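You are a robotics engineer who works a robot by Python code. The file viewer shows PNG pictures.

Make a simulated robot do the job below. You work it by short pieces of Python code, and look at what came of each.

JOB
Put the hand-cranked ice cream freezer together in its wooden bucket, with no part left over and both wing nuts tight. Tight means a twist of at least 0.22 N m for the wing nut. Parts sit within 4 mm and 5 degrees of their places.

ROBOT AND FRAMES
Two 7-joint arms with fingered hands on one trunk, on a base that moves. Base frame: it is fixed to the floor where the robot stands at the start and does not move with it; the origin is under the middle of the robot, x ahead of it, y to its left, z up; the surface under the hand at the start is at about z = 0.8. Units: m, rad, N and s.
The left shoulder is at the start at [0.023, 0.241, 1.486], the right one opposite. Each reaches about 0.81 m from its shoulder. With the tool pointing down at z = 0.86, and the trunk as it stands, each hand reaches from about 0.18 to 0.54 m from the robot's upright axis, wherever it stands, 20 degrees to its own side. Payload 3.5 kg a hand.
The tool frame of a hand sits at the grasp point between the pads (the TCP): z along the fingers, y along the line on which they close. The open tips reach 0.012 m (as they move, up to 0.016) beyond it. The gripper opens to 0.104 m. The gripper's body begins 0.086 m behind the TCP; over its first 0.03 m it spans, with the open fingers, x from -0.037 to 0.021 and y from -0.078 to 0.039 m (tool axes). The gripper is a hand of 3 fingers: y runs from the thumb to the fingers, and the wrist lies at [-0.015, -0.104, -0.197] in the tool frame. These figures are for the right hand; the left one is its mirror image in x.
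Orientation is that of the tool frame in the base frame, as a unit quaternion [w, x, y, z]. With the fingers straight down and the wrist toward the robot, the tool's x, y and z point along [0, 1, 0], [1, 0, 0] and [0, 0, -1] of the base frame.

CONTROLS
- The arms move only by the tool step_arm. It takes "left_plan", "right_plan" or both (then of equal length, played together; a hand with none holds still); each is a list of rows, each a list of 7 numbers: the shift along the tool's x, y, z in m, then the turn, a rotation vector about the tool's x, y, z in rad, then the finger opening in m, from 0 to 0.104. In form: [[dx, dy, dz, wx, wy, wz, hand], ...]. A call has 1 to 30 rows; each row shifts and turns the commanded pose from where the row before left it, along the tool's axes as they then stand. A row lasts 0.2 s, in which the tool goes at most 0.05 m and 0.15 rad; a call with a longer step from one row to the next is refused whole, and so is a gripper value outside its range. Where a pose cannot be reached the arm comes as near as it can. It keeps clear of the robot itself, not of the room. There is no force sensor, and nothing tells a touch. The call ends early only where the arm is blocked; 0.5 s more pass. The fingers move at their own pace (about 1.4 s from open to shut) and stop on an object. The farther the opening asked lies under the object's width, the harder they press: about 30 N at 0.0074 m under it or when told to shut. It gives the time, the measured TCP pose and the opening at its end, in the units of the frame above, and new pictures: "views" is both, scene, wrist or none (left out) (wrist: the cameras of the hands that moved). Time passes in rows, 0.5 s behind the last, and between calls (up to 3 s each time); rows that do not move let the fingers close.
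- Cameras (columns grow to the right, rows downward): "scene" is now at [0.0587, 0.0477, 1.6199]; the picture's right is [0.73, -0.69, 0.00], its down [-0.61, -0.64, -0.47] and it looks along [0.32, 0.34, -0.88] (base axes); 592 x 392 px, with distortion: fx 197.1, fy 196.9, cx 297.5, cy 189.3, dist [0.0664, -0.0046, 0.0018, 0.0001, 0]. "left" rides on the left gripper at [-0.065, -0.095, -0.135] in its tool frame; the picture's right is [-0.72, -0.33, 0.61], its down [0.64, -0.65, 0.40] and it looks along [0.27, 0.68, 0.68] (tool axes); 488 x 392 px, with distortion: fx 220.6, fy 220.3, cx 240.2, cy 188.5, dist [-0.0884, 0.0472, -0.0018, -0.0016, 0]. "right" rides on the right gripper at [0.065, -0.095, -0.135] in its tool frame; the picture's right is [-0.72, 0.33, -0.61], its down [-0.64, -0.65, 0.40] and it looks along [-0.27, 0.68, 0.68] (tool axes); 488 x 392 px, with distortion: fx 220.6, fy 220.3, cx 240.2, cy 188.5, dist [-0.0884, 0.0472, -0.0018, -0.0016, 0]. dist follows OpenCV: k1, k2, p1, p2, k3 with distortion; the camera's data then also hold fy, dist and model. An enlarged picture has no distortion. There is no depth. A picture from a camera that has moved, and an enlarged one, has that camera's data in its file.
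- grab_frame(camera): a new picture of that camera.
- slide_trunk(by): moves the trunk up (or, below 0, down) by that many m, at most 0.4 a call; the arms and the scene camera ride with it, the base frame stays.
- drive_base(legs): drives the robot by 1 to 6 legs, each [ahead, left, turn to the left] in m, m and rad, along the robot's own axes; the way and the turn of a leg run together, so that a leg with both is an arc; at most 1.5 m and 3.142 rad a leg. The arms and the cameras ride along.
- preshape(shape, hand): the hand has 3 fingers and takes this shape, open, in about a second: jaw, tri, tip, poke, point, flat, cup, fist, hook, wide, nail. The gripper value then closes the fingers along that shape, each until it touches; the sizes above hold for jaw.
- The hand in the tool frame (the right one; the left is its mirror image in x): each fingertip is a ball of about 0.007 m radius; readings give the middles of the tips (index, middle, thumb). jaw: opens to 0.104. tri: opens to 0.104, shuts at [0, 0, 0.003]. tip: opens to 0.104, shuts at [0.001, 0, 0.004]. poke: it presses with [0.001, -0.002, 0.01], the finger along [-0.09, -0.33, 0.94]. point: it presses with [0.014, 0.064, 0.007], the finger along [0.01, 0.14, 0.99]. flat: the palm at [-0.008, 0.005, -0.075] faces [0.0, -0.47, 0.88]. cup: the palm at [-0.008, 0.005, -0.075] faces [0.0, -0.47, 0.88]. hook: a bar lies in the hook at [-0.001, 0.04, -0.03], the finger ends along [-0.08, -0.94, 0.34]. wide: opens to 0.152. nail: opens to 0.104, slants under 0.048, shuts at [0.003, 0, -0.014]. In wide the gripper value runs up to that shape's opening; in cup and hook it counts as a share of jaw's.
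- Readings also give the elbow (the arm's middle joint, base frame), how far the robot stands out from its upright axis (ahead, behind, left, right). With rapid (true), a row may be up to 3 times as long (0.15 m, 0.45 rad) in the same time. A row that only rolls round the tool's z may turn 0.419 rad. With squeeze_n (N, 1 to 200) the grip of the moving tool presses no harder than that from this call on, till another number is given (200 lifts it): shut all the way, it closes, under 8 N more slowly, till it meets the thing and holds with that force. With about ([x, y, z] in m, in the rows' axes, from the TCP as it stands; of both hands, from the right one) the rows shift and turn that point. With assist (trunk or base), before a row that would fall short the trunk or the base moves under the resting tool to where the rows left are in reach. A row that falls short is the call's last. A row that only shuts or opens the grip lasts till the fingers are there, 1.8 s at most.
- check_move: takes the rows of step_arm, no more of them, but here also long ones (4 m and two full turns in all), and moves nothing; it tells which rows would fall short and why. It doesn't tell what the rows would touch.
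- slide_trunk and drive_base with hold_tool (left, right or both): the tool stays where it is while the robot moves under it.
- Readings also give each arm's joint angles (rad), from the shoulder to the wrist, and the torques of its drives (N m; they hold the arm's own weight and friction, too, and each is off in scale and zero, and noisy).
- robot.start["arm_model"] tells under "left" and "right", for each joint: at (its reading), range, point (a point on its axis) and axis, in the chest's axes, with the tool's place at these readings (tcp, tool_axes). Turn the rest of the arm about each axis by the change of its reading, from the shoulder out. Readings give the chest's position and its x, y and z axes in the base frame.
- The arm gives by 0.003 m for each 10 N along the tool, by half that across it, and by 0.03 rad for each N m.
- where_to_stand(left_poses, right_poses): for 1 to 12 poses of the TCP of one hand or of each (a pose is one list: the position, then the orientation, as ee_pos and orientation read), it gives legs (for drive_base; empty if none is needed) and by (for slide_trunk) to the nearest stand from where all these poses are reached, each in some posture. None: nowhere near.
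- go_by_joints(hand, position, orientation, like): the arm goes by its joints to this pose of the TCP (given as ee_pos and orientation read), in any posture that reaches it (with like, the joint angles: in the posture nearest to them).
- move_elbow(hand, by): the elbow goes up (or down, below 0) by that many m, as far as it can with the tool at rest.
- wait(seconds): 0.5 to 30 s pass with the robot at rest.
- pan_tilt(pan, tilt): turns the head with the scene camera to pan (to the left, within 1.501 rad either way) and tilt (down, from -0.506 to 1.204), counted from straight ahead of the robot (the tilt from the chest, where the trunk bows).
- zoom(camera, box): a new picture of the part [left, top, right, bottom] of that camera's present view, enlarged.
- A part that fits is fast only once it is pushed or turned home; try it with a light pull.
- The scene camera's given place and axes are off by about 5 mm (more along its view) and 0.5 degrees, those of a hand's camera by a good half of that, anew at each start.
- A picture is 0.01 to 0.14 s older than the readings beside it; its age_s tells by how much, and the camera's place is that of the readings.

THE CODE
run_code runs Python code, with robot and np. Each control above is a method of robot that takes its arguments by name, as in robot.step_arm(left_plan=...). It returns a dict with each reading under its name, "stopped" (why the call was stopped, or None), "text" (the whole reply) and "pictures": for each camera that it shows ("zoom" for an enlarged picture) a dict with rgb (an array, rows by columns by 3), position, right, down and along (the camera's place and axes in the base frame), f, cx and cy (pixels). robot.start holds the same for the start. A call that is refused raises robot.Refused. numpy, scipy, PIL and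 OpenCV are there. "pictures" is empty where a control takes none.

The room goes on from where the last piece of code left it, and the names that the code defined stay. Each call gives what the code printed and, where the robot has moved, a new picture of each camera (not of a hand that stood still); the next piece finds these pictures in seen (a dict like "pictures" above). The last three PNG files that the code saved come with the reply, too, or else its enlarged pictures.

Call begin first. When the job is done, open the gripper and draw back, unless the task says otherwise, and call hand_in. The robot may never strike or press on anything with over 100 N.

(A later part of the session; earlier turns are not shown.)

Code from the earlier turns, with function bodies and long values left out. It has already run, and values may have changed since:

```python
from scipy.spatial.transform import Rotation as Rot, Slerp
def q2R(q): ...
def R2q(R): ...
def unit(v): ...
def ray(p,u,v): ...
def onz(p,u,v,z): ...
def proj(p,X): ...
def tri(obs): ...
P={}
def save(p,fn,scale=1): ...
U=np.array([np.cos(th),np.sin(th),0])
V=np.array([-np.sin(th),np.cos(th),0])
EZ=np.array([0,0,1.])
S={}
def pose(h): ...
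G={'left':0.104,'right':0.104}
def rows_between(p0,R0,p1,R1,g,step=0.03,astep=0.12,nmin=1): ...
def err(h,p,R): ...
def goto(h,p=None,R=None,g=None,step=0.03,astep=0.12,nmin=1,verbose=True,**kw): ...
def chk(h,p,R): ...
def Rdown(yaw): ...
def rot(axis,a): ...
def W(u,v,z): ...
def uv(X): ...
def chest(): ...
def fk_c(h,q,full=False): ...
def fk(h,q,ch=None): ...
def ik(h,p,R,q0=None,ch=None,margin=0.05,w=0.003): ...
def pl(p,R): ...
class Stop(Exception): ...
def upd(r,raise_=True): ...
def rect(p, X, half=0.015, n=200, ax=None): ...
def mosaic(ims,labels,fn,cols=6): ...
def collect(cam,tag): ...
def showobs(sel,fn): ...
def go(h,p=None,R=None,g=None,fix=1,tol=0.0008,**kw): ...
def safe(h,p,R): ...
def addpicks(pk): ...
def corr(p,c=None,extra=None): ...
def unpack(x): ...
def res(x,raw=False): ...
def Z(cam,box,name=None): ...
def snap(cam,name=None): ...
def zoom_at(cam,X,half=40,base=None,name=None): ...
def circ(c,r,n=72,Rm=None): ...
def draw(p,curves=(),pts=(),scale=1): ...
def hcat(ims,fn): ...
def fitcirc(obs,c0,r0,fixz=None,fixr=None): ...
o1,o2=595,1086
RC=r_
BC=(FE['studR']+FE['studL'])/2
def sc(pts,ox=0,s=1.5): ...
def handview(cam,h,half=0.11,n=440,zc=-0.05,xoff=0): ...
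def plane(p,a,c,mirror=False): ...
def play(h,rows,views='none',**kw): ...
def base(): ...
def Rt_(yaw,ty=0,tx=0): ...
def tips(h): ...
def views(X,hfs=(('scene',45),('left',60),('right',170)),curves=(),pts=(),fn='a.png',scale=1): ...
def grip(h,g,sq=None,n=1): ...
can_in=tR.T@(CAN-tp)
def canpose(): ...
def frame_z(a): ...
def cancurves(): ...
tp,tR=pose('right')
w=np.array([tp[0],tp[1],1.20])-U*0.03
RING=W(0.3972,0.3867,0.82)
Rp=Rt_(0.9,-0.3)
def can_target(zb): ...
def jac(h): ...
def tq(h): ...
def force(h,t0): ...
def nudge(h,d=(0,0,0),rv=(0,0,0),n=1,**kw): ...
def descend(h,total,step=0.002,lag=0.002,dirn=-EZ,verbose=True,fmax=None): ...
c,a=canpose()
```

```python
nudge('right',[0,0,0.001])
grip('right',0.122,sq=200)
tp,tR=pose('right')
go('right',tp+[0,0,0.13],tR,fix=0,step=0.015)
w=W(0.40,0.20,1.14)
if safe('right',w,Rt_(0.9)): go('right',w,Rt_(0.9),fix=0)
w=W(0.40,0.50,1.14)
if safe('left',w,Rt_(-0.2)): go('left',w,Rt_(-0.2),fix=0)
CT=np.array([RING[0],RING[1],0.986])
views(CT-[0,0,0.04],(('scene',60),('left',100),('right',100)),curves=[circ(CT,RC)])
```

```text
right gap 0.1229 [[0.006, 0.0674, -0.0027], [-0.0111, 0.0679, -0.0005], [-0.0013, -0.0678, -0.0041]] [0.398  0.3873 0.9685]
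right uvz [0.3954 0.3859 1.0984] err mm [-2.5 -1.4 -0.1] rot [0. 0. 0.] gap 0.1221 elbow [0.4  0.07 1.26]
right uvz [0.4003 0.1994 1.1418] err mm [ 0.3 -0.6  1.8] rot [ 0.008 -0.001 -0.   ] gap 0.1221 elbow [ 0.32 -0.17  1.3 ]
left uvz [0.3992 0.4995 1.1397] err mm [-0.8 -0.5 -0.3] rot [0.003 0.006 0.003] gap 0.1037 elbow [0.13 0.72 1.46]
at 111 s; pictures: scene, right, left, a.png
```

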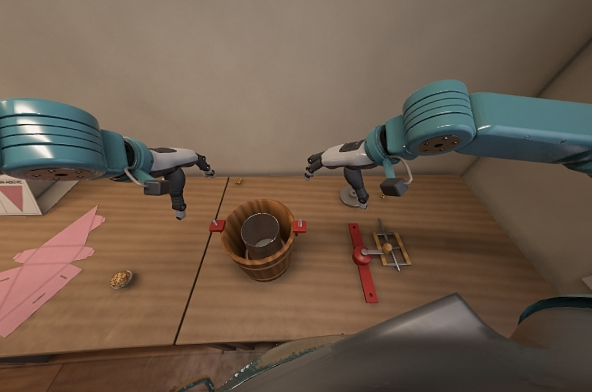

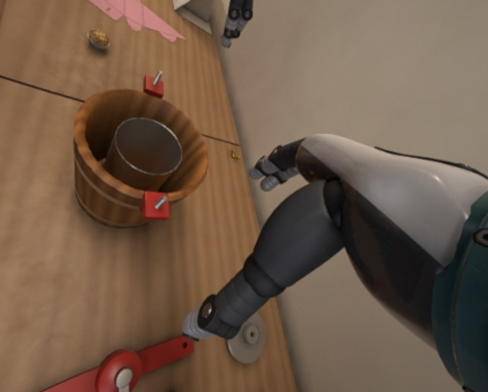

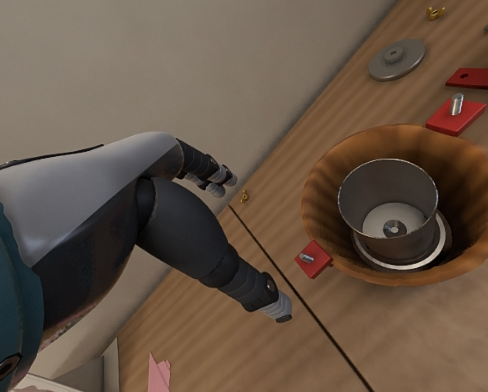

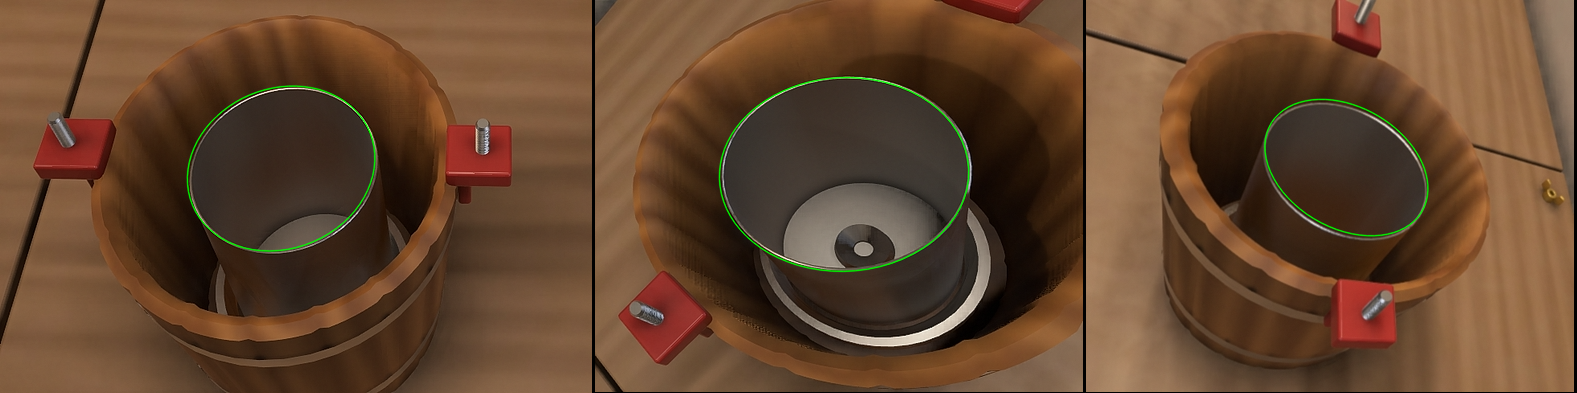

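```python
c,r_,e=fitcirc([(P['v_scene'],[(190,180),(292,88.5),(377,160),(270,252.5)]),(P['v_left'],[(722-o1,175),(848-o1,77.5),(970-o1,172),(848-o1,270)]),(P['v_right'],[(1265-o2,137),(1320-o2,102.5),(1427-o2,194),(1370-o2,239)])],CT,0.052)
print(uv(c),r_,e); CT=c.copy()
for z in (0.822,0.826,0.83): print(uv(onz(P['v_left'],863.5-o1,249,z)),uv(onz(P['v_left'],835-o1,249,z)))
w=W(0.46,0.0,1.0)
if safe('right',w,Rt_(0.75)): go('right',w,Rt_(0.75),fix=0)
DC=W(0.444,-0.043,0.808)
ims=[]
for c,hf in (('scene',50),('right',100)):
    p=zoom_at(c,DC,hf,name='d_'+c); ims.append(rect(p,DC,0.12,600))
hcat(ims,'a.png'); hcat([P['d_scene']['rgb'],P['d_right']['rgb']],'b.png')
```

```text
[0.3973 0.3854 0.9835] 0.05273449907838278 0.00023138938182846292
[0.3977 0.3847 0.822 ] [0.4107 0.3964 0.822 ]
[0.3968 0.3853 0.826 ] [0.4097 0.3969 0.826 ]
[0.3959 0.3859 0.83  ] [0.4086 0.3975 0.83  ]
right uvz [ 0.4629 -0.0003  0.9972] err mm [ 2.9 -0.3 -2.8] rot [-0.002  0.001 -0.004] gap 0.1221 elbow [ 0.21 -0.23  1.33]
at 113 s; pictures: scene, right, a.png, b.png
```

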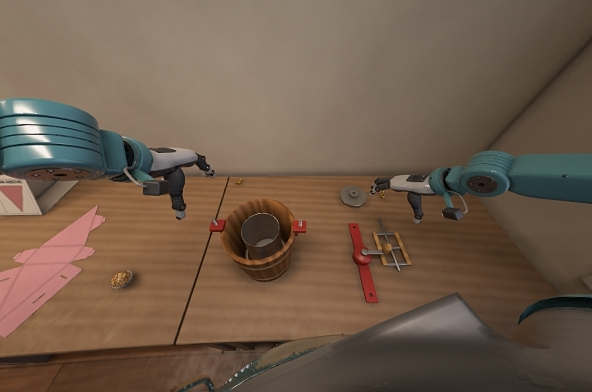

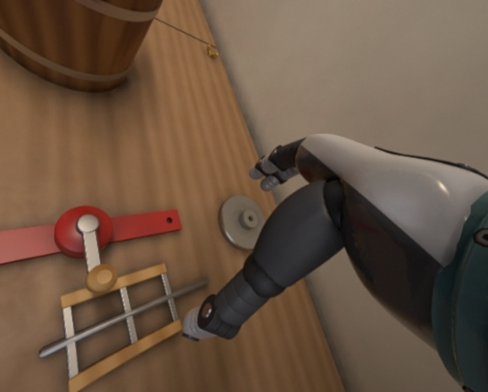

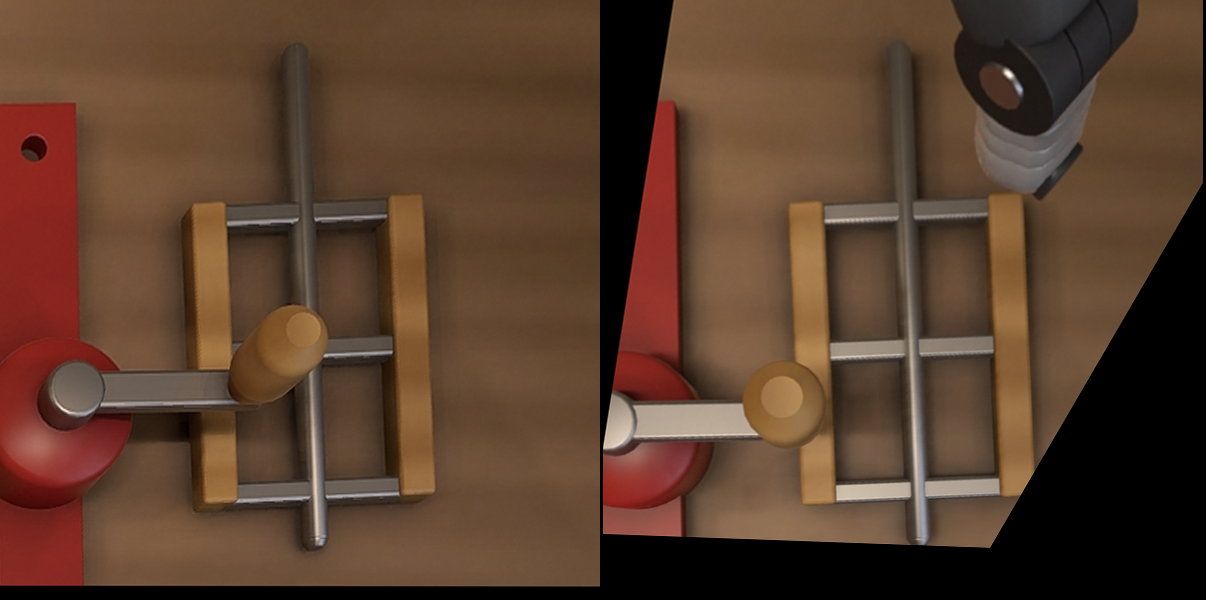

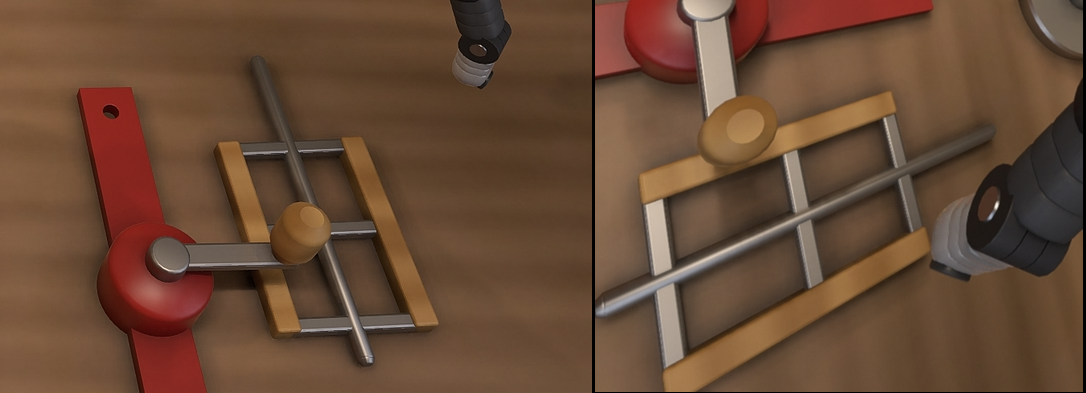

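```python
upd(robot.preshape(shape='jaw',hand='right')); G['right']=0.104
DTOP=W(0.547,-0.0414,0.808); DBOT=W(0.3452,-0.0492,0.808); dd=unit(DTOP-DBOT); dyaw=np.arctan2(dd@V,dd@U)
GD=DBOT+dd*(0.449-0.3452)/np.cos(dyaw); Rd=Rt_(np.pi/2+dyaw)
print(uv(GD),dyaw,ik('right',GD+[0,0,0.004],Rd))
w=GD+[0,0,0.13]
if safe('right',w,Rd): go('right',w,Rd,g=0.026,fix=0)
upd(robot.wait(seconds=0.5)); print(S['right_fingertips'])
ims=[handview('scene','right',half=0.08,zc=-0.04)]
grip('right',0.01); ims.append(handview('scene','right',half=0.08,zc=-0.04)); grip('right',0.026)
hcat(ims,'a.png')
print(chk('right',GD+[0,0,0.004],Rd)['text'])
```

```text
[ 0.449  -0.0452  0.808 ] 0.03863289946204507 (array([ 0.3358,  1.0973, -0.8762,  1.1306,  2.138 , -0.9407, -1.8738]), np.float64(0.00016035912704552287), np.float64(0.0014697581375459716))
right uvz [ 0.4469 -0.0449  0.9388] err mm [-2.1  0.3  0.8] rot [-0.004  0.001  0.008] gap 0.0232 elbow [ 0.25 -0.22  1.3 ]
[[0.0062, 0.0204, 0.0038], [-0.0107, 0.0202, 0.0042], [0.0001, -0.0213, 0.0029]]
right gap 0.0077 [[0.0056, 0.0093, 0.0026], [-0.0112, 0.011, 0.0025], [-0.0004, -0.008, 0.0017]] [ 0.447  -0.0447  0.9389]
right gap 0.0241 [[0.0062, 0.0201, 0.0045], [-0.0101, 0.0202, 0.0048], [0.0001, -0.0208, 0.0029]] [ 0.447  -0.0447  0.9389]
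every row is in reach
right fingertips at the last pose, as now bent (base frame): [[0.43, 0.108, 0.809], [0.446, 0.114, 0.809], [0.449, 0.071, 0.81]]
at 119 s; pictures: scene, right, a.png
```

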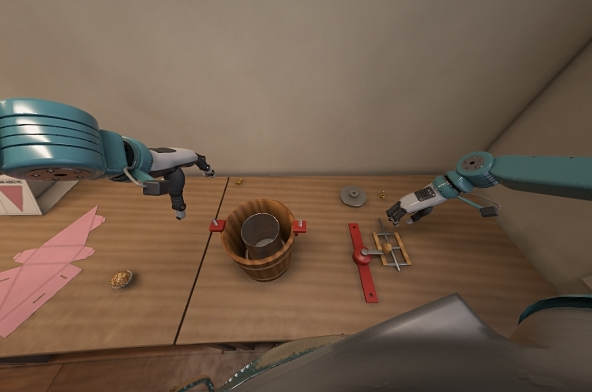

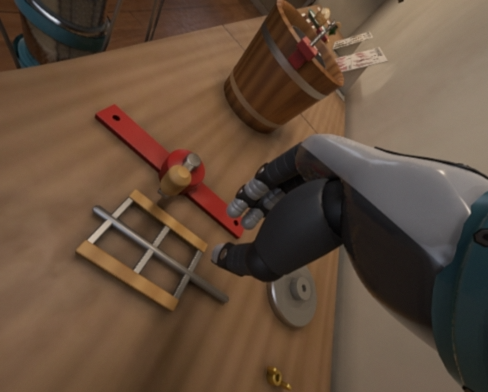

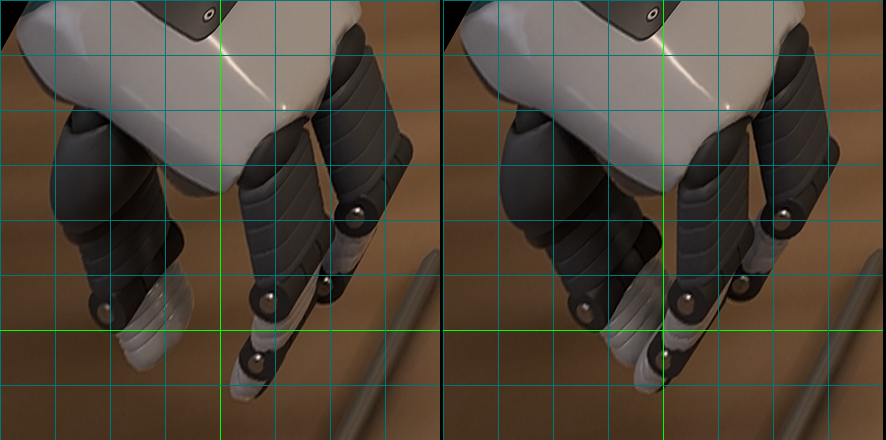

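```python
go('right',GD+[0,0,0.03],Rd,g=0.021,fix=1,step=0.015)
def dcurves(top,bot,n):
    d=unit(top-bot); s=unit(np.cross(n,d))
    a=bot+d*0.019;b=bot+d*0.139
    return [np.array([top,bot]),np.array([a+s*0.047,b+s*0.047,b-s*0.047,a-s*0.047,a+s*0.047])]
T=tips('right'); Tg=[np.array([t[0],t[1],0.808]) for t in T]
views(GD,(('scene',45),('right',80)),curves=dcurves(DTOP,DBOT,EZ)+[circ(t,0.007) for t in Tg],pts=T,scale=1.5)
print([uv(t) for t in T])
```

```text
right uvz [ 0.4495 -0.046   0.8373] err mm [ 0.5 -0.8 -0.7] rot [ 0.003 -0.006  0.008] gap 0.0215 elbow [ 0.28 -0.18  1.24]
[array([ 0.4424, -0.0296,  0.8334]), array([ 0.4601, -0.0296,  0.8338]), array([ 0.4502, -0.0648,  0.8344])]
at 121 s; pictures: scene, right, a.png
```

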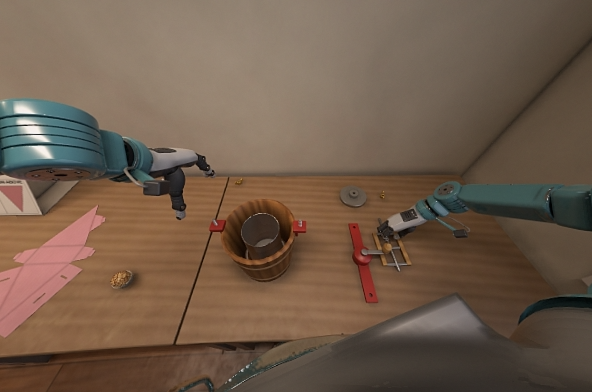

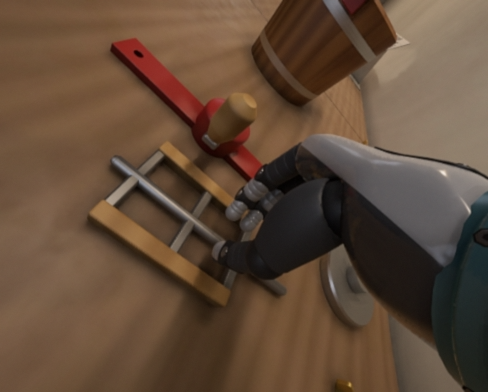

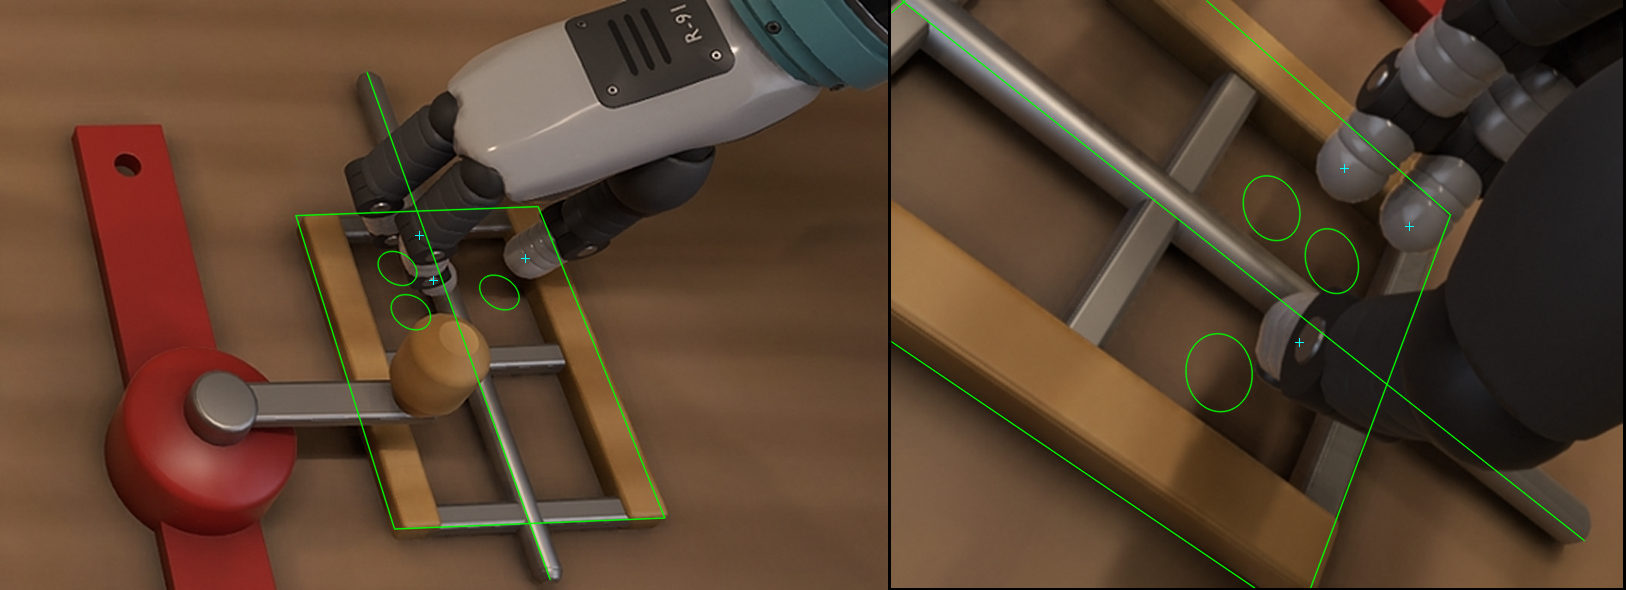

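```python
nudge('right',V*0.001-EZ*0.014,n=3)
descend('right',0.016,0.002,0.003,fmax=3.0)
views(GD,(('scene',45),('right',80)),curves=dcurves(DTOP,DBOT,EZ),pts=tips('right'),scale=1.5)
print([uv(t) for t in tips('right')])
```

```text
cmd 2.0 lag -0.1 [ 0.4491 -0.0447  0.8215] rot [0. 0. 0.] F [-0.1  0.1 -0.5] gap 0.0215
cmd 4.0 lag 0.5 [ 0.4497 -0.0449  0.8201] rot [0. 0. 0.] F [-0.  -0.  -0.6] gap 0.0215
cmd 6.0 lag 0.3 [ 0.4507 -0.0461  0.8179] rot [0. 0. 0.] F [ 0.2  0.2 -1.2] gap 0.0215
cmd 8.0 lag 0.6 [ 0.4492 -0.0442  0.8162] rot [0. 0. 0.] F [ 0.2  0.5 -1.3] gap 0.0215
cmd 10.0 lag 0.6 [ 0.4498 -0.0458  0.8142] rot [0.002 0.002 0.   ] F [0.1 1.2 0.5] gap 0.0215
cmd 12.0 lag 2.4 [ 0.45   -0.0453  0.814 ] rot [ 0.006  0.001 -0.004] F [0.3 1.  4.8] gap 0.0212
[array([ 0.4429, -0.0289,  0.8101]), array([ 0.4599, -0.028 ,  0.8104]), array([ 0.4506, -0.0641,  0.811 ])]
at 126 s; pictures: scene, right, a.png
```

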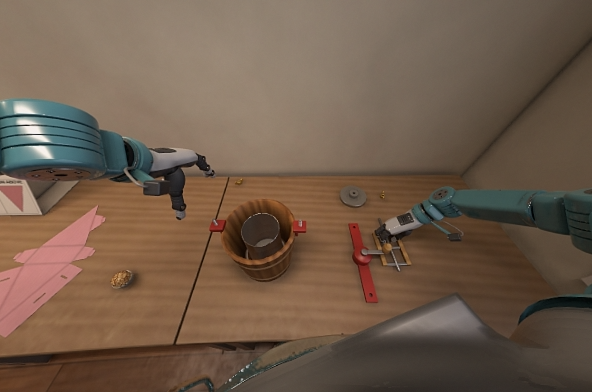

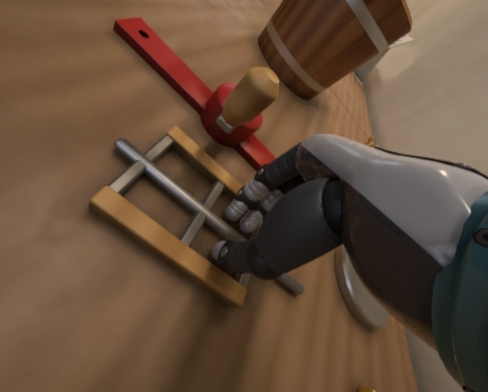

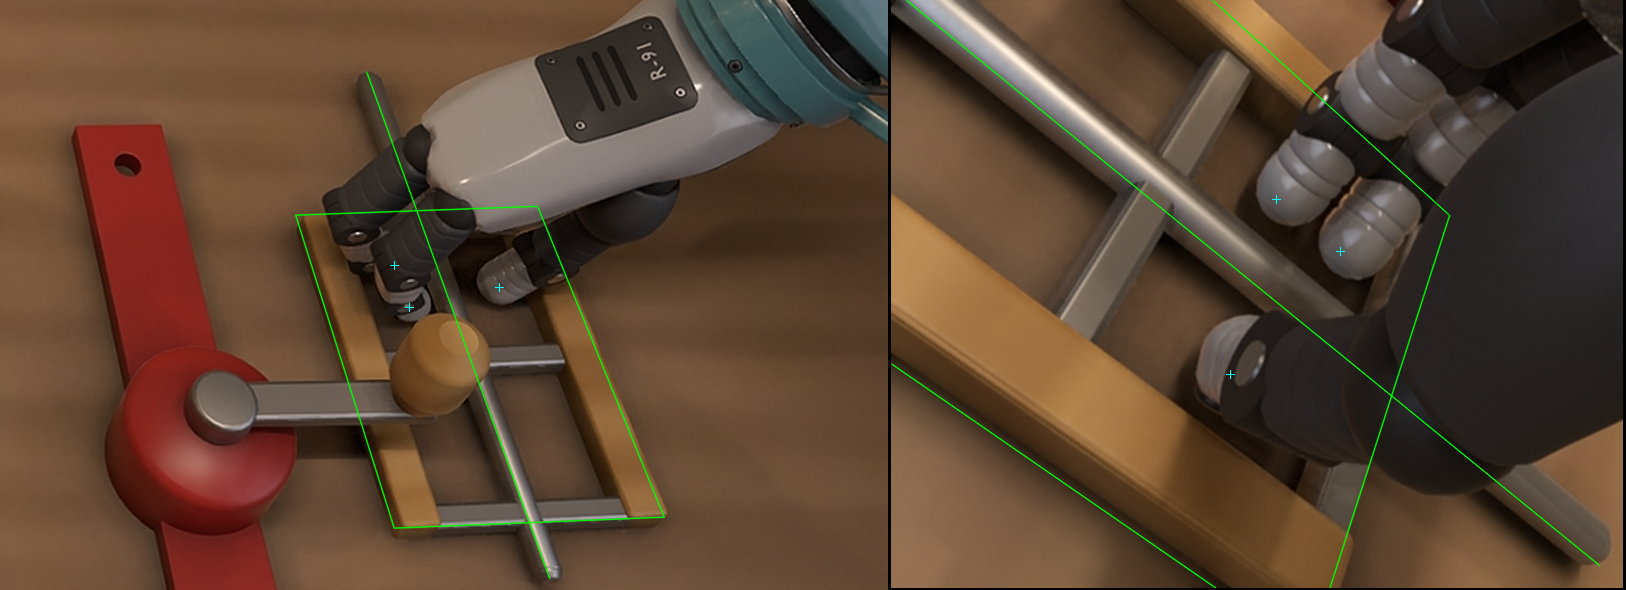

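```python
nudge('right',EZ*0.0015)
grip('right',0.0,sq=20)
tp,tR=pose('right'); d_top=tR.T@(DTOP-tp); d_bot=tR.T@(DBOT-tp); d_n=tR.T@EZ
nudge('right',EZ*0.009,n=3)
def dpose(h='right'):
    tp,tR=pose(h); return tp+tR@d_top,tp+tR@d_bot,tR@d_n
print(S['right_finger_gap'],S['right_fingertips'])
views(GD,(('scene',45),('right',130)),curves=dcurves(*dpose()),pts=tips('right'),scale=1.5)
```

```text
right gap 0.0074 [[0.0053, 0.0058, 0.0018], [-0.0119, 0.0082, 0.0018], [0.0012, -0.004, 0.001]] [ 0.4503 -0.0445  0.8168]
0.0024 [[0.0057, 0.0081, 0.0042], [-0.0111, 0.0075, 0.0031], [-0.0003, -0.0062, 0.0018]]
at 129 s; pictures: scene, right, a.png
```

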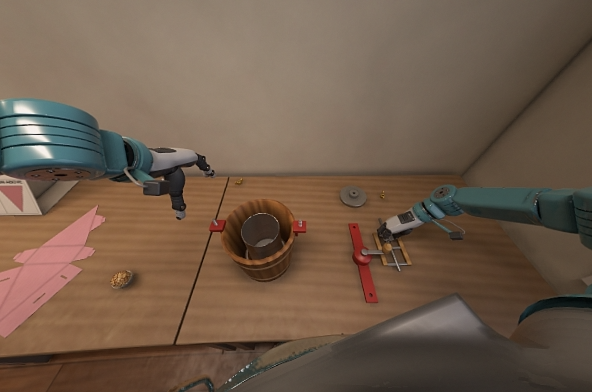

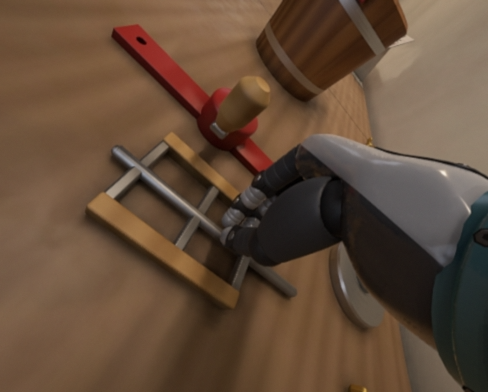

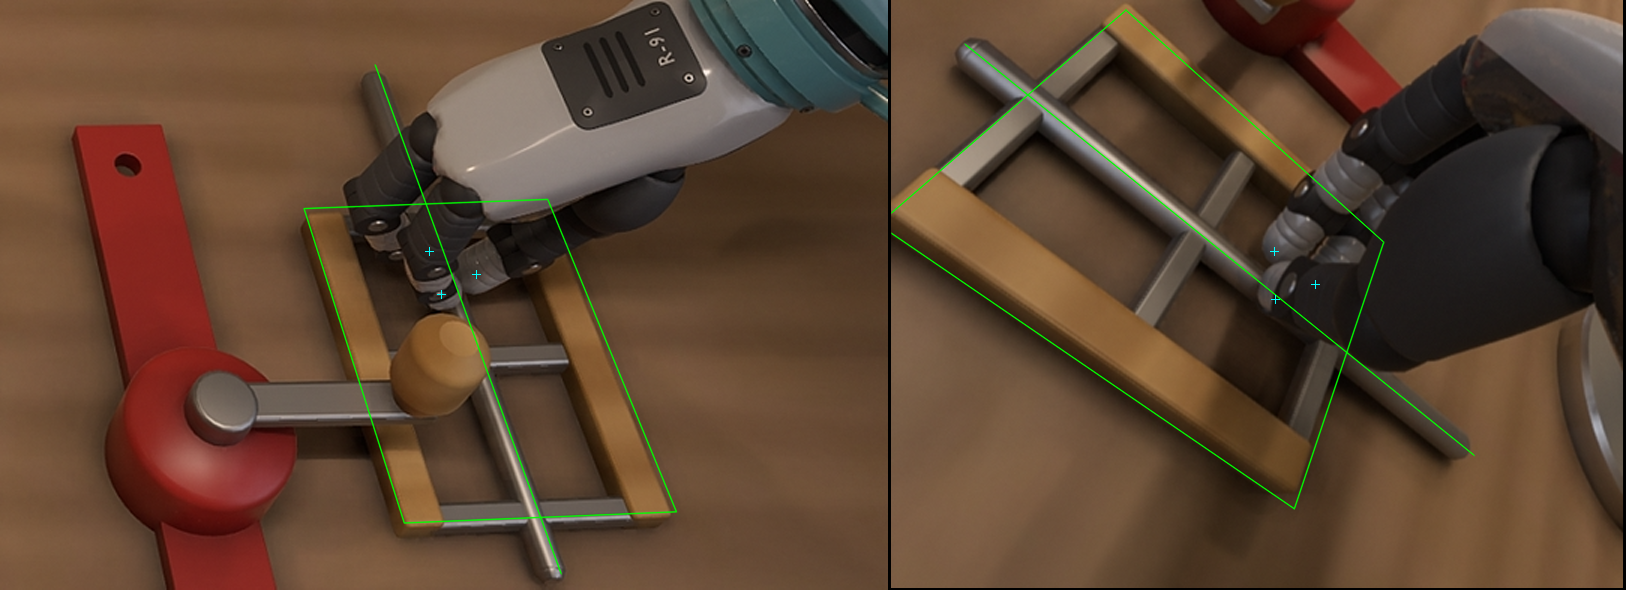

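```python
nudge('right',EZ*0.03,n=3)
go('right',GD+[0,0,0.06],Rd,g=0.104,fix=0); upd(robot.wait(seconds=1.0))
ims=[]
for c,hf in (('scene',50),('right',130)):
    p=zoom_at(c,DC,hf,name='d_'+c); ims.append(rect(p,W(0.444,-0.043,0.815),0.12,600))
hcat(ims,'a.png'); print(S['right_fingertips'])
```

```text
right uvz [ 0.4493 -0.046   0.8667] err mm [ 0.3 -0.8 -1.3] rot [-0.003  0.004 -0.004] gap 0.0968 elbow [ 0.27 -0.2   1.26]
[[0.0055, 0.0584, 0.0034], [-0.0112, 0.0587, 0.0043], [-0.0007, -0.0587, 0.0015]]
at 133 s; pictures: scene, right, a.png
```

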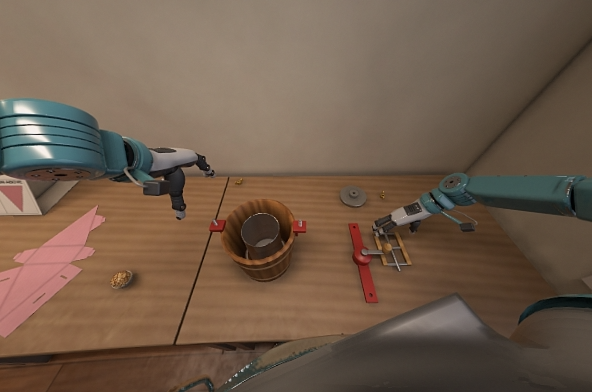

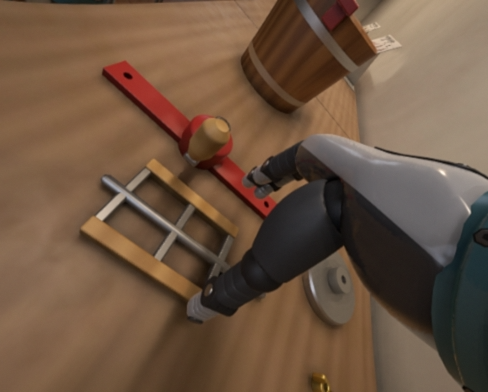

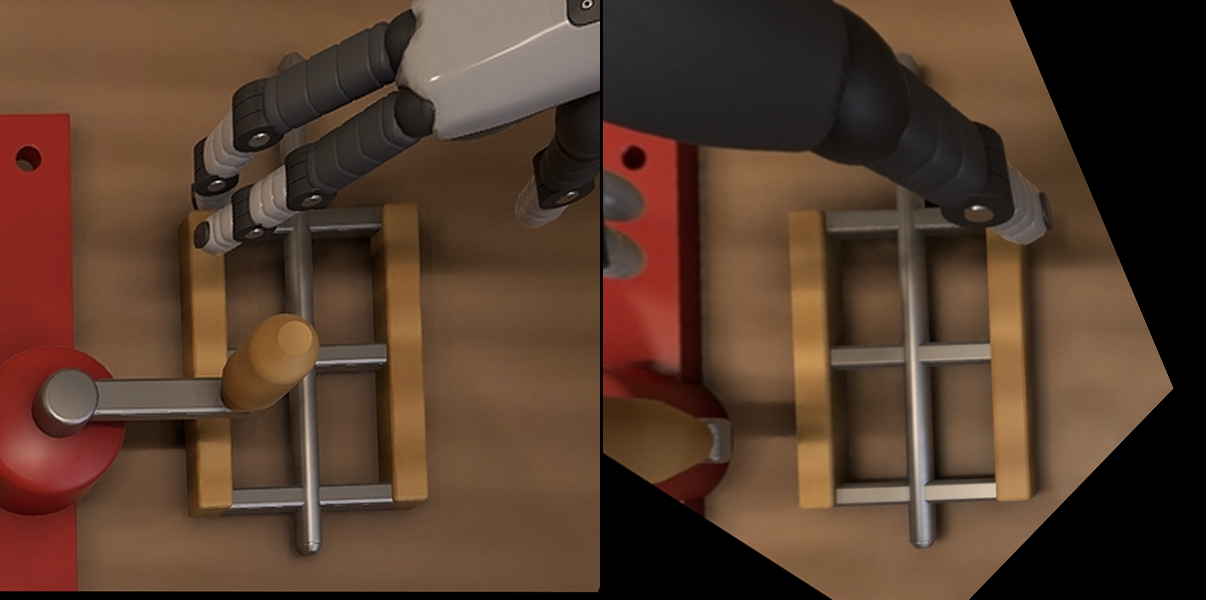

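```python
dyaw=0.036; dd=U*np.cos(dyaw)+V*np.sin(dyaw); GD=W(0.451,-0.0451,0.8075); DTOP=GD+dd*0.096; DBOT=GD-dd*0.106
Rd=Rt_(np.pi/2+dyaw)
go('right',GD+[0,0,0.027],Rd,fix=2,step=0.015)
T=tips('right'); print([uv(t) for t in T])
descend('right',0.028,0.003,0.003,fmax=2.5)
views(GD,(('scene',45),('right',130)),curves=dcurves(DTOP,DBOT,EZ),pts=tips('right'),scale=1.5)
print([uv(t) for t in tips('right')])
```

```text
right uvz [ 0.4497 -0.0453  0.835 ] err mm [-1.3 -0.2  0.5] rot [ 0.009  0.008 -0.001] gap 0.0978 elbow [ 0.28 -0.18  1.23]
[array([0.4422, 0.0129, 0.8323]), array([0.4589, 0.0137, 0.8313]), array([ 0.4525, -0.104 ,  0.8329])]
cmd 3.0 lag -1.1 [ 0.4503 -0.046   0.8309] rot [-0.002  0.002  0.   ] F [-0.2 -0.3  0.2] gap 0.0978
cmd 6.0 lag -2.4 [ 0.4494 -0.0445  0.8266] rot [-0.002  0.002  0.   ] F [-0.1 -0.2 -0.8] gap 0.0978
cmd 9.0 lag 0.2 [ 0.4496 -0.0444  0.8262] rot [-0.002  0.002  0.   ] F [-0.3 -0.6  1.1] gap 0.0978
cmd 12.0 lag -0.6 [ 0.4491 -0.0458  0.8224] rot [-0.002 -0.     0.   ] F [-0.5 -0.1 -0.3] gap 0.0978
cmd 15.0 lag -1.3 [ 0.4493 -0.0441  0.8187] rot [-0.002 -0.     0.002] F [ 0.1 -0.4  0.3] gap 0.0978
cmd 18.0 lag 0.1 [ 0.45   -0.0445  0.8171] rot [-0.002  0.002  0.   ] F [-0.4 -0.1 -0. ] gap 0.0978
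cmd 21.0 lag -0.7 [ 0.4488 -0.0455  0.8133] rot [-0.002  0.002  0.   ] F [-0.2 -0.4  0.4] gap 0.0978
cmd 24.0 lag -0.2 [ 0.4491 -0.0457  0.8108] rot [-0.002  0.002  0.   ] F [-0.3 -0.6  1.2] gap 0.0977
cmd 27.0 lag 2.3 [ 0.4494 -0.0449  0.8103] rot [ 0.006 -0.001  0.002] F [-0.9 -0.9  6. ] gap 0.0976
[array([0.4417, 0.0133, 0.8079]), array([0.4586, 0.0149, 0.8088]), array([ 0.4522, -0.1035,  0.8078])]
at 142 s; pictures: scene, right, a.png
```

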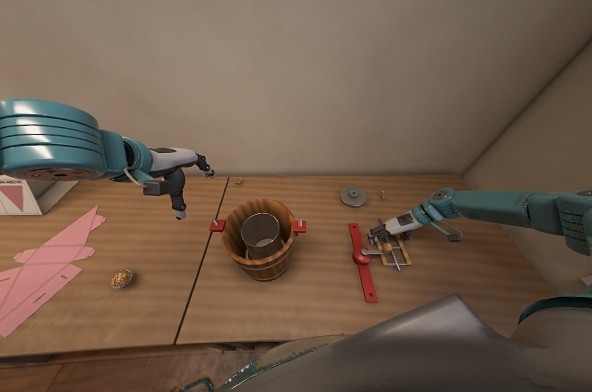

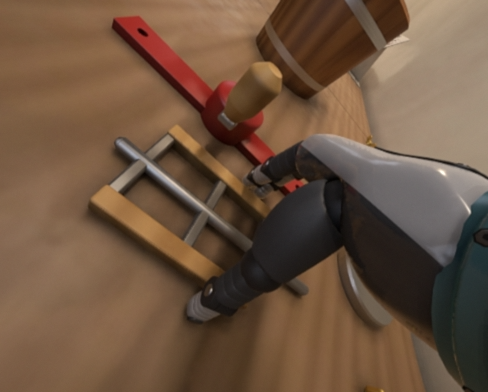

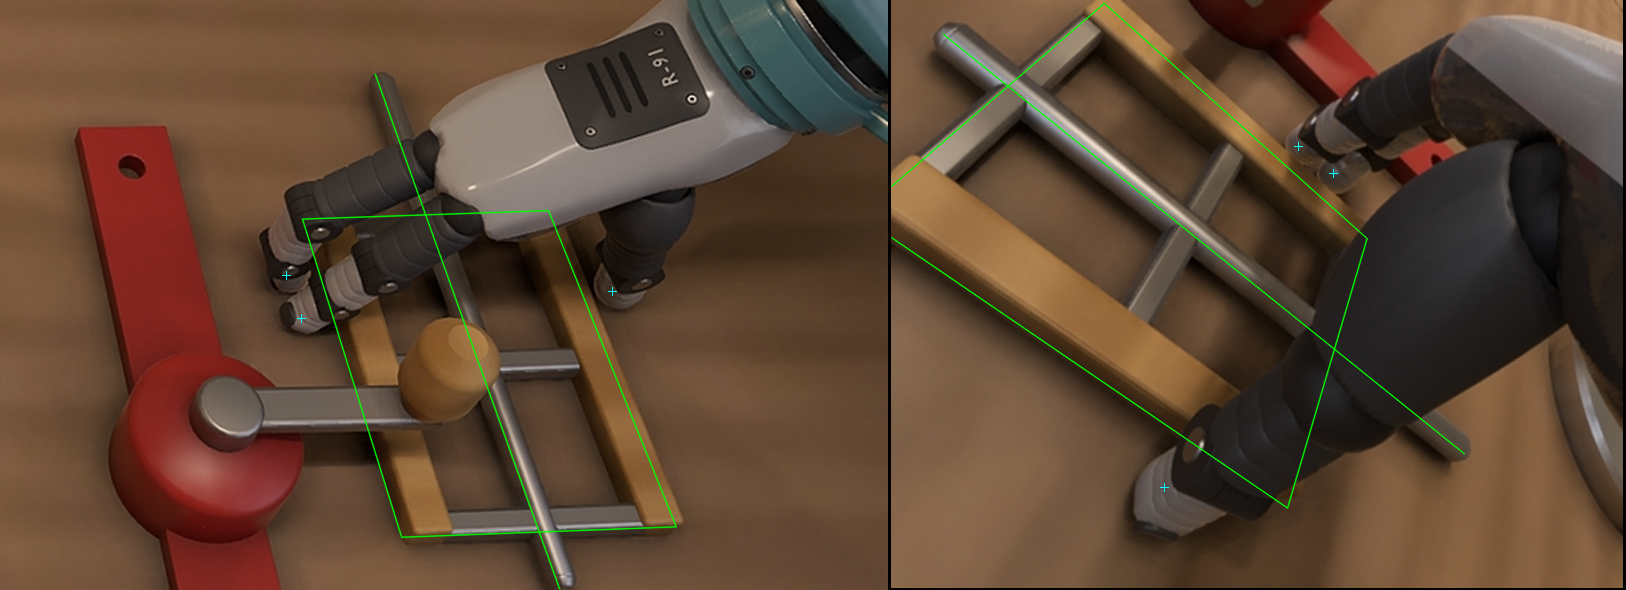

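```python
nudge('right',EZ*0.0025)
grip('right',0.07,sq=15)
tp,tR=pose('right'); d_top=tR.T@(DTOP-tp); d_bot=tR.T@(DBOT-tp); d_n=tR.T@EZ
nudge('right',EZ*0.009,n=3)
print(S['right_finger_gap'],S['right_fingertips'])
views(GD,(('scene',45),('right',130)),curves=dcurves(*dpose()),pts=tips('right'),scale=1.5)
```

```text
right gap 0.0879 [[0.0058, 0.0523, 0.0044], [-0.0109, 0.0535, 0.0038], [0.0005, -0.0499, 0.0037]] [ 0.4502 -0.0458  0.811 ]
0.0878 [[0.0058, 0.0523, 0.0044], [-0.0109, 0.0535, 0.0038], [-0.001, -0.0499, 0.0035]]
at 145 s; pictures: scene, right, a.png
```

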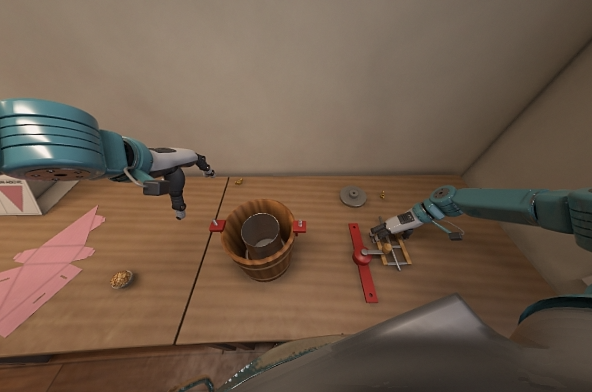

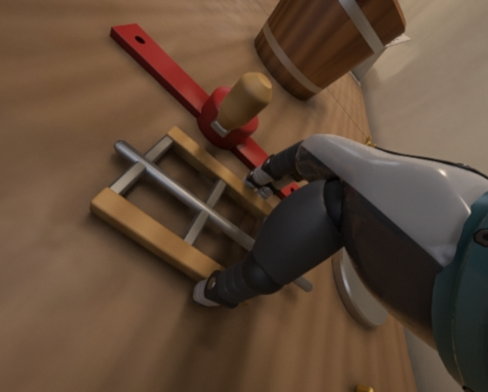

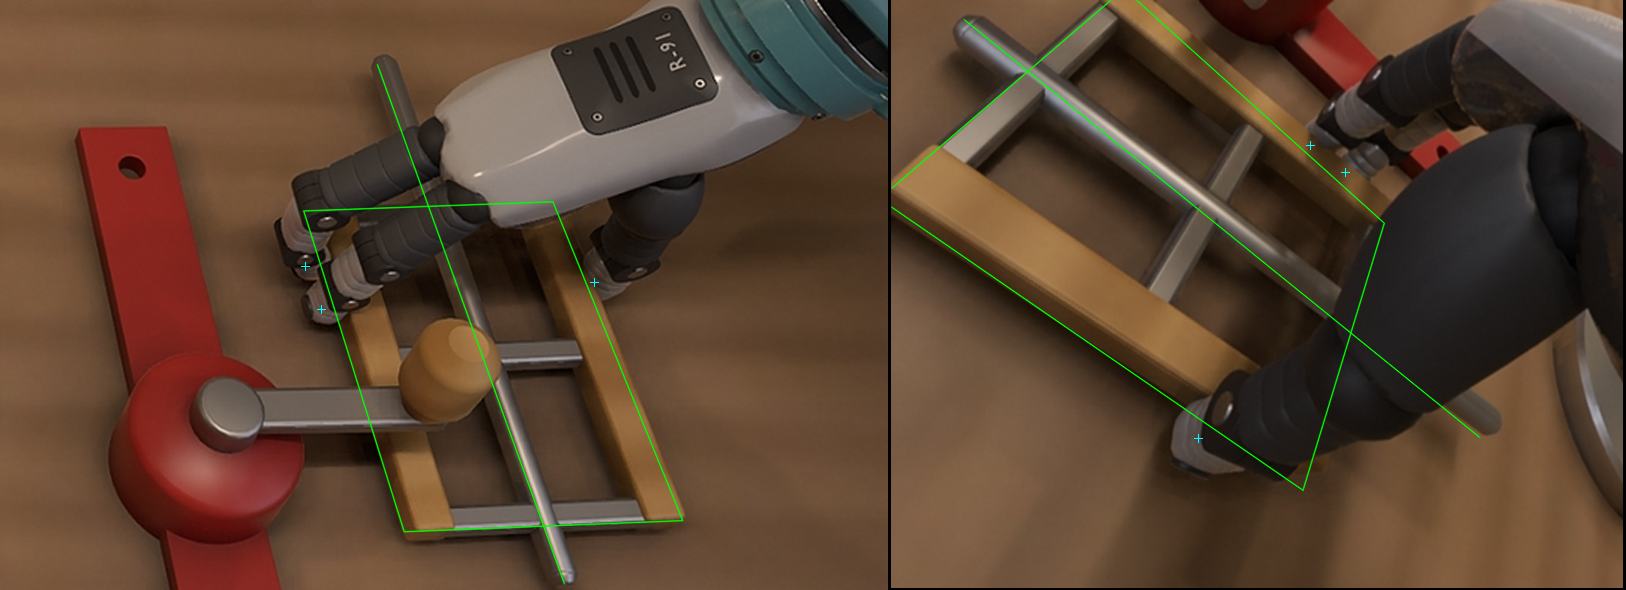

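```python
grip('right',0.07,sq=25)
nudge('right',-V*0.045+EZ*0.006,n=5)
nudge('right',EZ*0.03,n=4)
print(S['right_finger_gap'],S['right_fingertips'])
views(pose('right')[0],(('scene',55),('right',150)),curves=dcurves(*dpose()),pts=tips('right'),scale=1.5)
```

```text
right gap 0.0883 [[0.0058, 0.051, 0.0039], [-0.0114, 0.0517, 0.0041], [-0.0005, -0.0493, 0.0029]] [ 0.4492 -0.0436  0.8198]
0.0869 [[0.0061, 0.0522, 0.0044], [-0.0114, 0.0517, 0.0041], [0.0002, -0.05, 0.0022]]
at 149 s; pictures: scene, right, a.png
```

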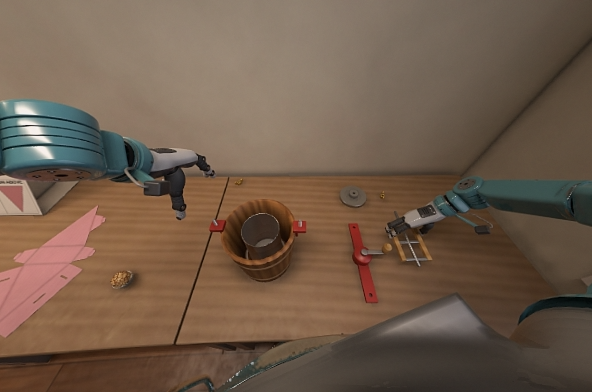

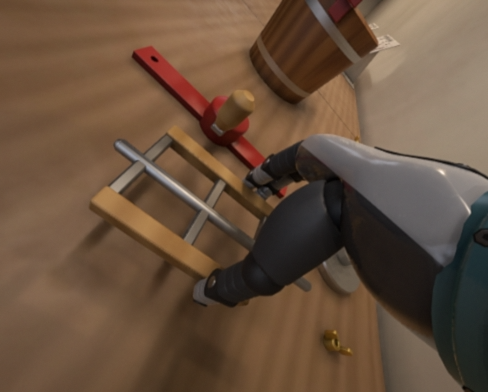

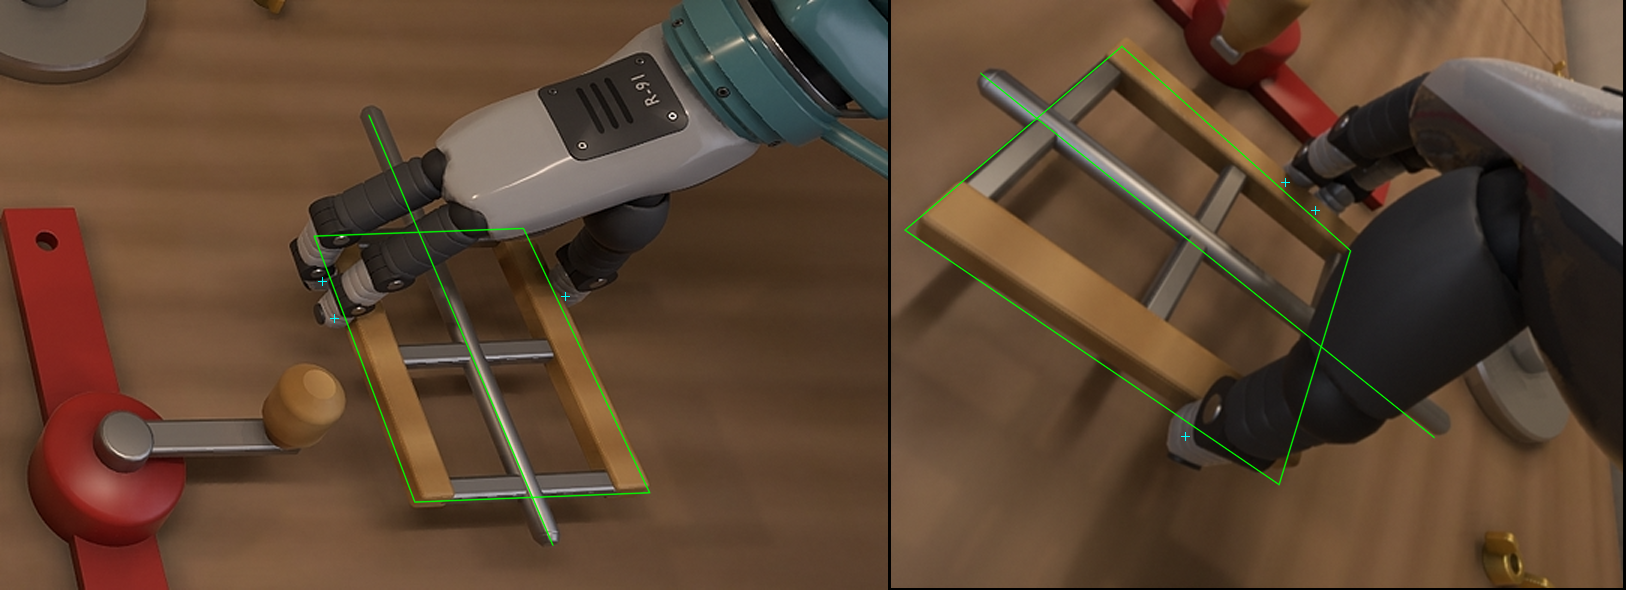

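```python
go('right',W(0.46,-0.08,1.05),fix=0,step=0.02)
r=upd(robot.slide_trunk(by=0.15,hold_tool='both')); print(S['chest position'],uv(pose('left')[0]),uv(pose('right')[0]),S['left_joint angles'],S['right_joint angles'])
Rup=rot(-V,np.pi/2)@Rt_(np.pi/2); print(Rup.T@U,Rup.T@V,Rup.T@EZ)
for yw in (0,0.4,0.8):
    R=rot(EZ,yw)@Rup
    print(yw,ik('right',W(0.46,0.15,1.09),R))
print(chk('right',W(0.50,0.0,1.09),rot(EZ,0.4)@Rup)['text'])
```

```text
right uvz [ 0.4612 -0.0778  1.0489] err mm [ 1.2  2.2 -1.1] rot [-0.002 -0.002 -0.   ] gap 0.0868 elbow [ 0.22 -0.23  1.33]
[-0.0724, 0.2612, 1.3825] [0.4006 0.5015 1.1397] [ 0.4614 -0.0777  1.0485] [-1.131, 2.562, 0.915, 2.042, 0.995, -0.703, 1.264] [0.798, 1.546, -1.21, 1.51, 2.314, -1.08, -1.665]
[ 0. -0.  1.] [0. 1. 0.] [-1.  0.  0.]
0 (array([ 0.1892,  1.1728, -1.1839,  2.1842,  1.7656,  0.8994, -2.5755]), np.float64(8.156757837483435e-05), np.float64(0.000717521728793377))
0.4 (array([ 0.4588,  1.3452, -1.4025,  2.0218,  1.1424,  0.7153, -1.8267]), np.float64(7.126453099432669e-05), np.float64(0.0007595928626397646))
0.8 (array([-0.0344,  0.1245,  0.5729,  1.743 ,  1.7271, -1.6649, -2.952 ]), np.float64(0.0006362623550740195), np.float64(0.005843425812610253))
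every row is in reach
right fingertips at the last pose, as now bent (base frame): [[0.445, 0.191, 1.084], [0.445, 0.192, 1.101], [0.51, 0.114, 1.091]]
at 153 s; pictures: scene, right
```

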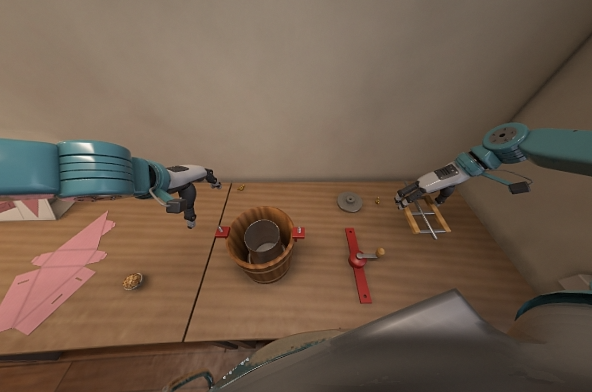

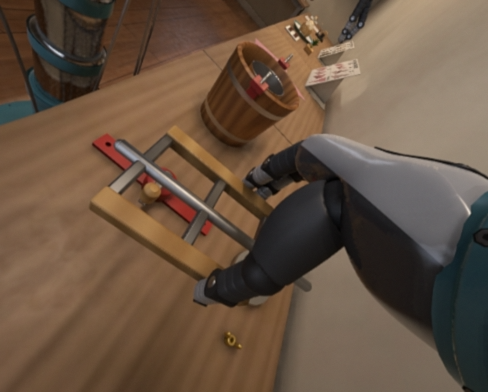

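```python
w=W(0.38,0.70,1.14)
if safe('left',w,Rt_(0.0)): go('left',w,Rt_(0.0),fix=0)
print(S['left_joint angles'])
w=W(0.38,0.62,1.14); q,e1,e2=ik('left',w,Rt_(-0.2),[0.3,0.8,0.5,2.0,0.8,-1.4,0.1]); print(q,e1,e2,uv(fk('left',q)[2][3]))
r=upd(robot.go_by_joints(hand='left',position=[float(x) for x in w],orientation=[float(x) for x in R2q(Rt_(-0.2))],like=[float(x) for x in q]))
print(S['left_joint angles'],uv(S['left_elbow']),uv(pose('left')[0]))
```

```text
left uvz [0.3784 0.7004 1.1395] err mm [-1.6  0.4 -0.5] rot [-0.004 -0.005  0.002] gap 0.1037 elbow [0.04 0.78 1.48]
[-0.922, 2.208, 0.564, 1.892, 1.264, -0.464, 0.805]
[ 0.5468  0.4666 -0.2152  1.9938  0.7375 -1.6773 -0.007 ] 2.71388271488045e-05 0.00021732696055513757 [0.0631 0.678  1.1625]
[0.557, 0.489, -0.243, 1.995, 0.749, -1.662, 0.017] [0.0621 0.6854 1.1639] [0.3791 0.62   1.1386]
at 158 s; pictures: scene, left
```

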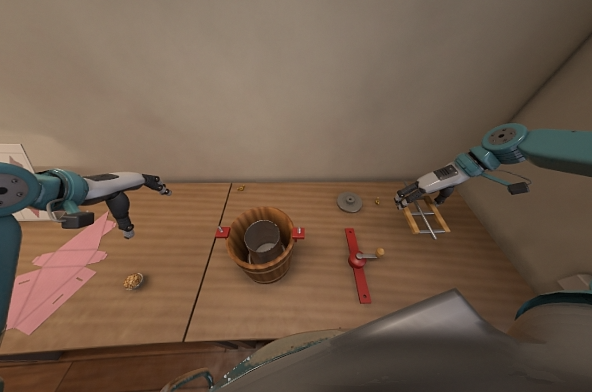

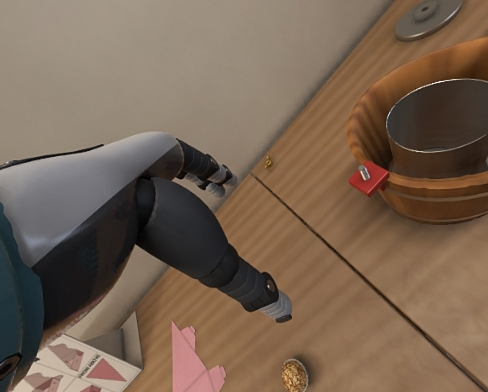

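```python
r=upd(robot.slide_trunk(by=0.09,hold_tool='both')); print(S['chest position'],uv(pose('left')[0]),uv(pose('right')[0]))
Rh=rot(EZ,0.45)@Rup; w=W(0.50,0.0,1.09)
if safe('right',w,Rh): go('right',w,Rh,fix=0,astep=0.08)
w=W(0.46,0.15,1.09)
if safe('right',w,Rh): go('right',w,Rh,fix=0,step=0.02)
print(S['right_joint angles'],S['right_fingertips'])
t,b,n=dpose()
views((t+b)/2,(('scene',70),('left',70),('right',150)),curves=dcurves(t,b,n),pts=tips('right'))
```

```text
[-0.0767, 0.2573, 1.4757] [0.3791 0.6193 1.139 ] [ 0.461  -0.0786  1.0482]
right [ 0.5  -0.    1.09] right hand would fall short: row 6 (row 6: joint 7 at its end (1 is at the shoulder); short by 0.015 m and 0.262 rad; another posture of the arm reaches the last pose; with assist the robot looks for a place from which the rows are in reach)
right [0.46 0.15 1.09] right hand would fall short: row 6 (row 6: joint 7 at its end (1 is at the shoulder); short by 0.029 m and 0.209 rad; another posture of the arm reaches the last pose; with assist the robot looks for a place from which the rows are in reach)
[0.775, 1.347, -1.398, 1.271, 2.393, -0.974, -1.862] [[0.0061, 0.0522, 0.0044], [-0.0114, 0.0517, 0.0041], [-0.0009, -0.0485, 0.0029]]
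at 160 s; pictures: scene, a.png
```

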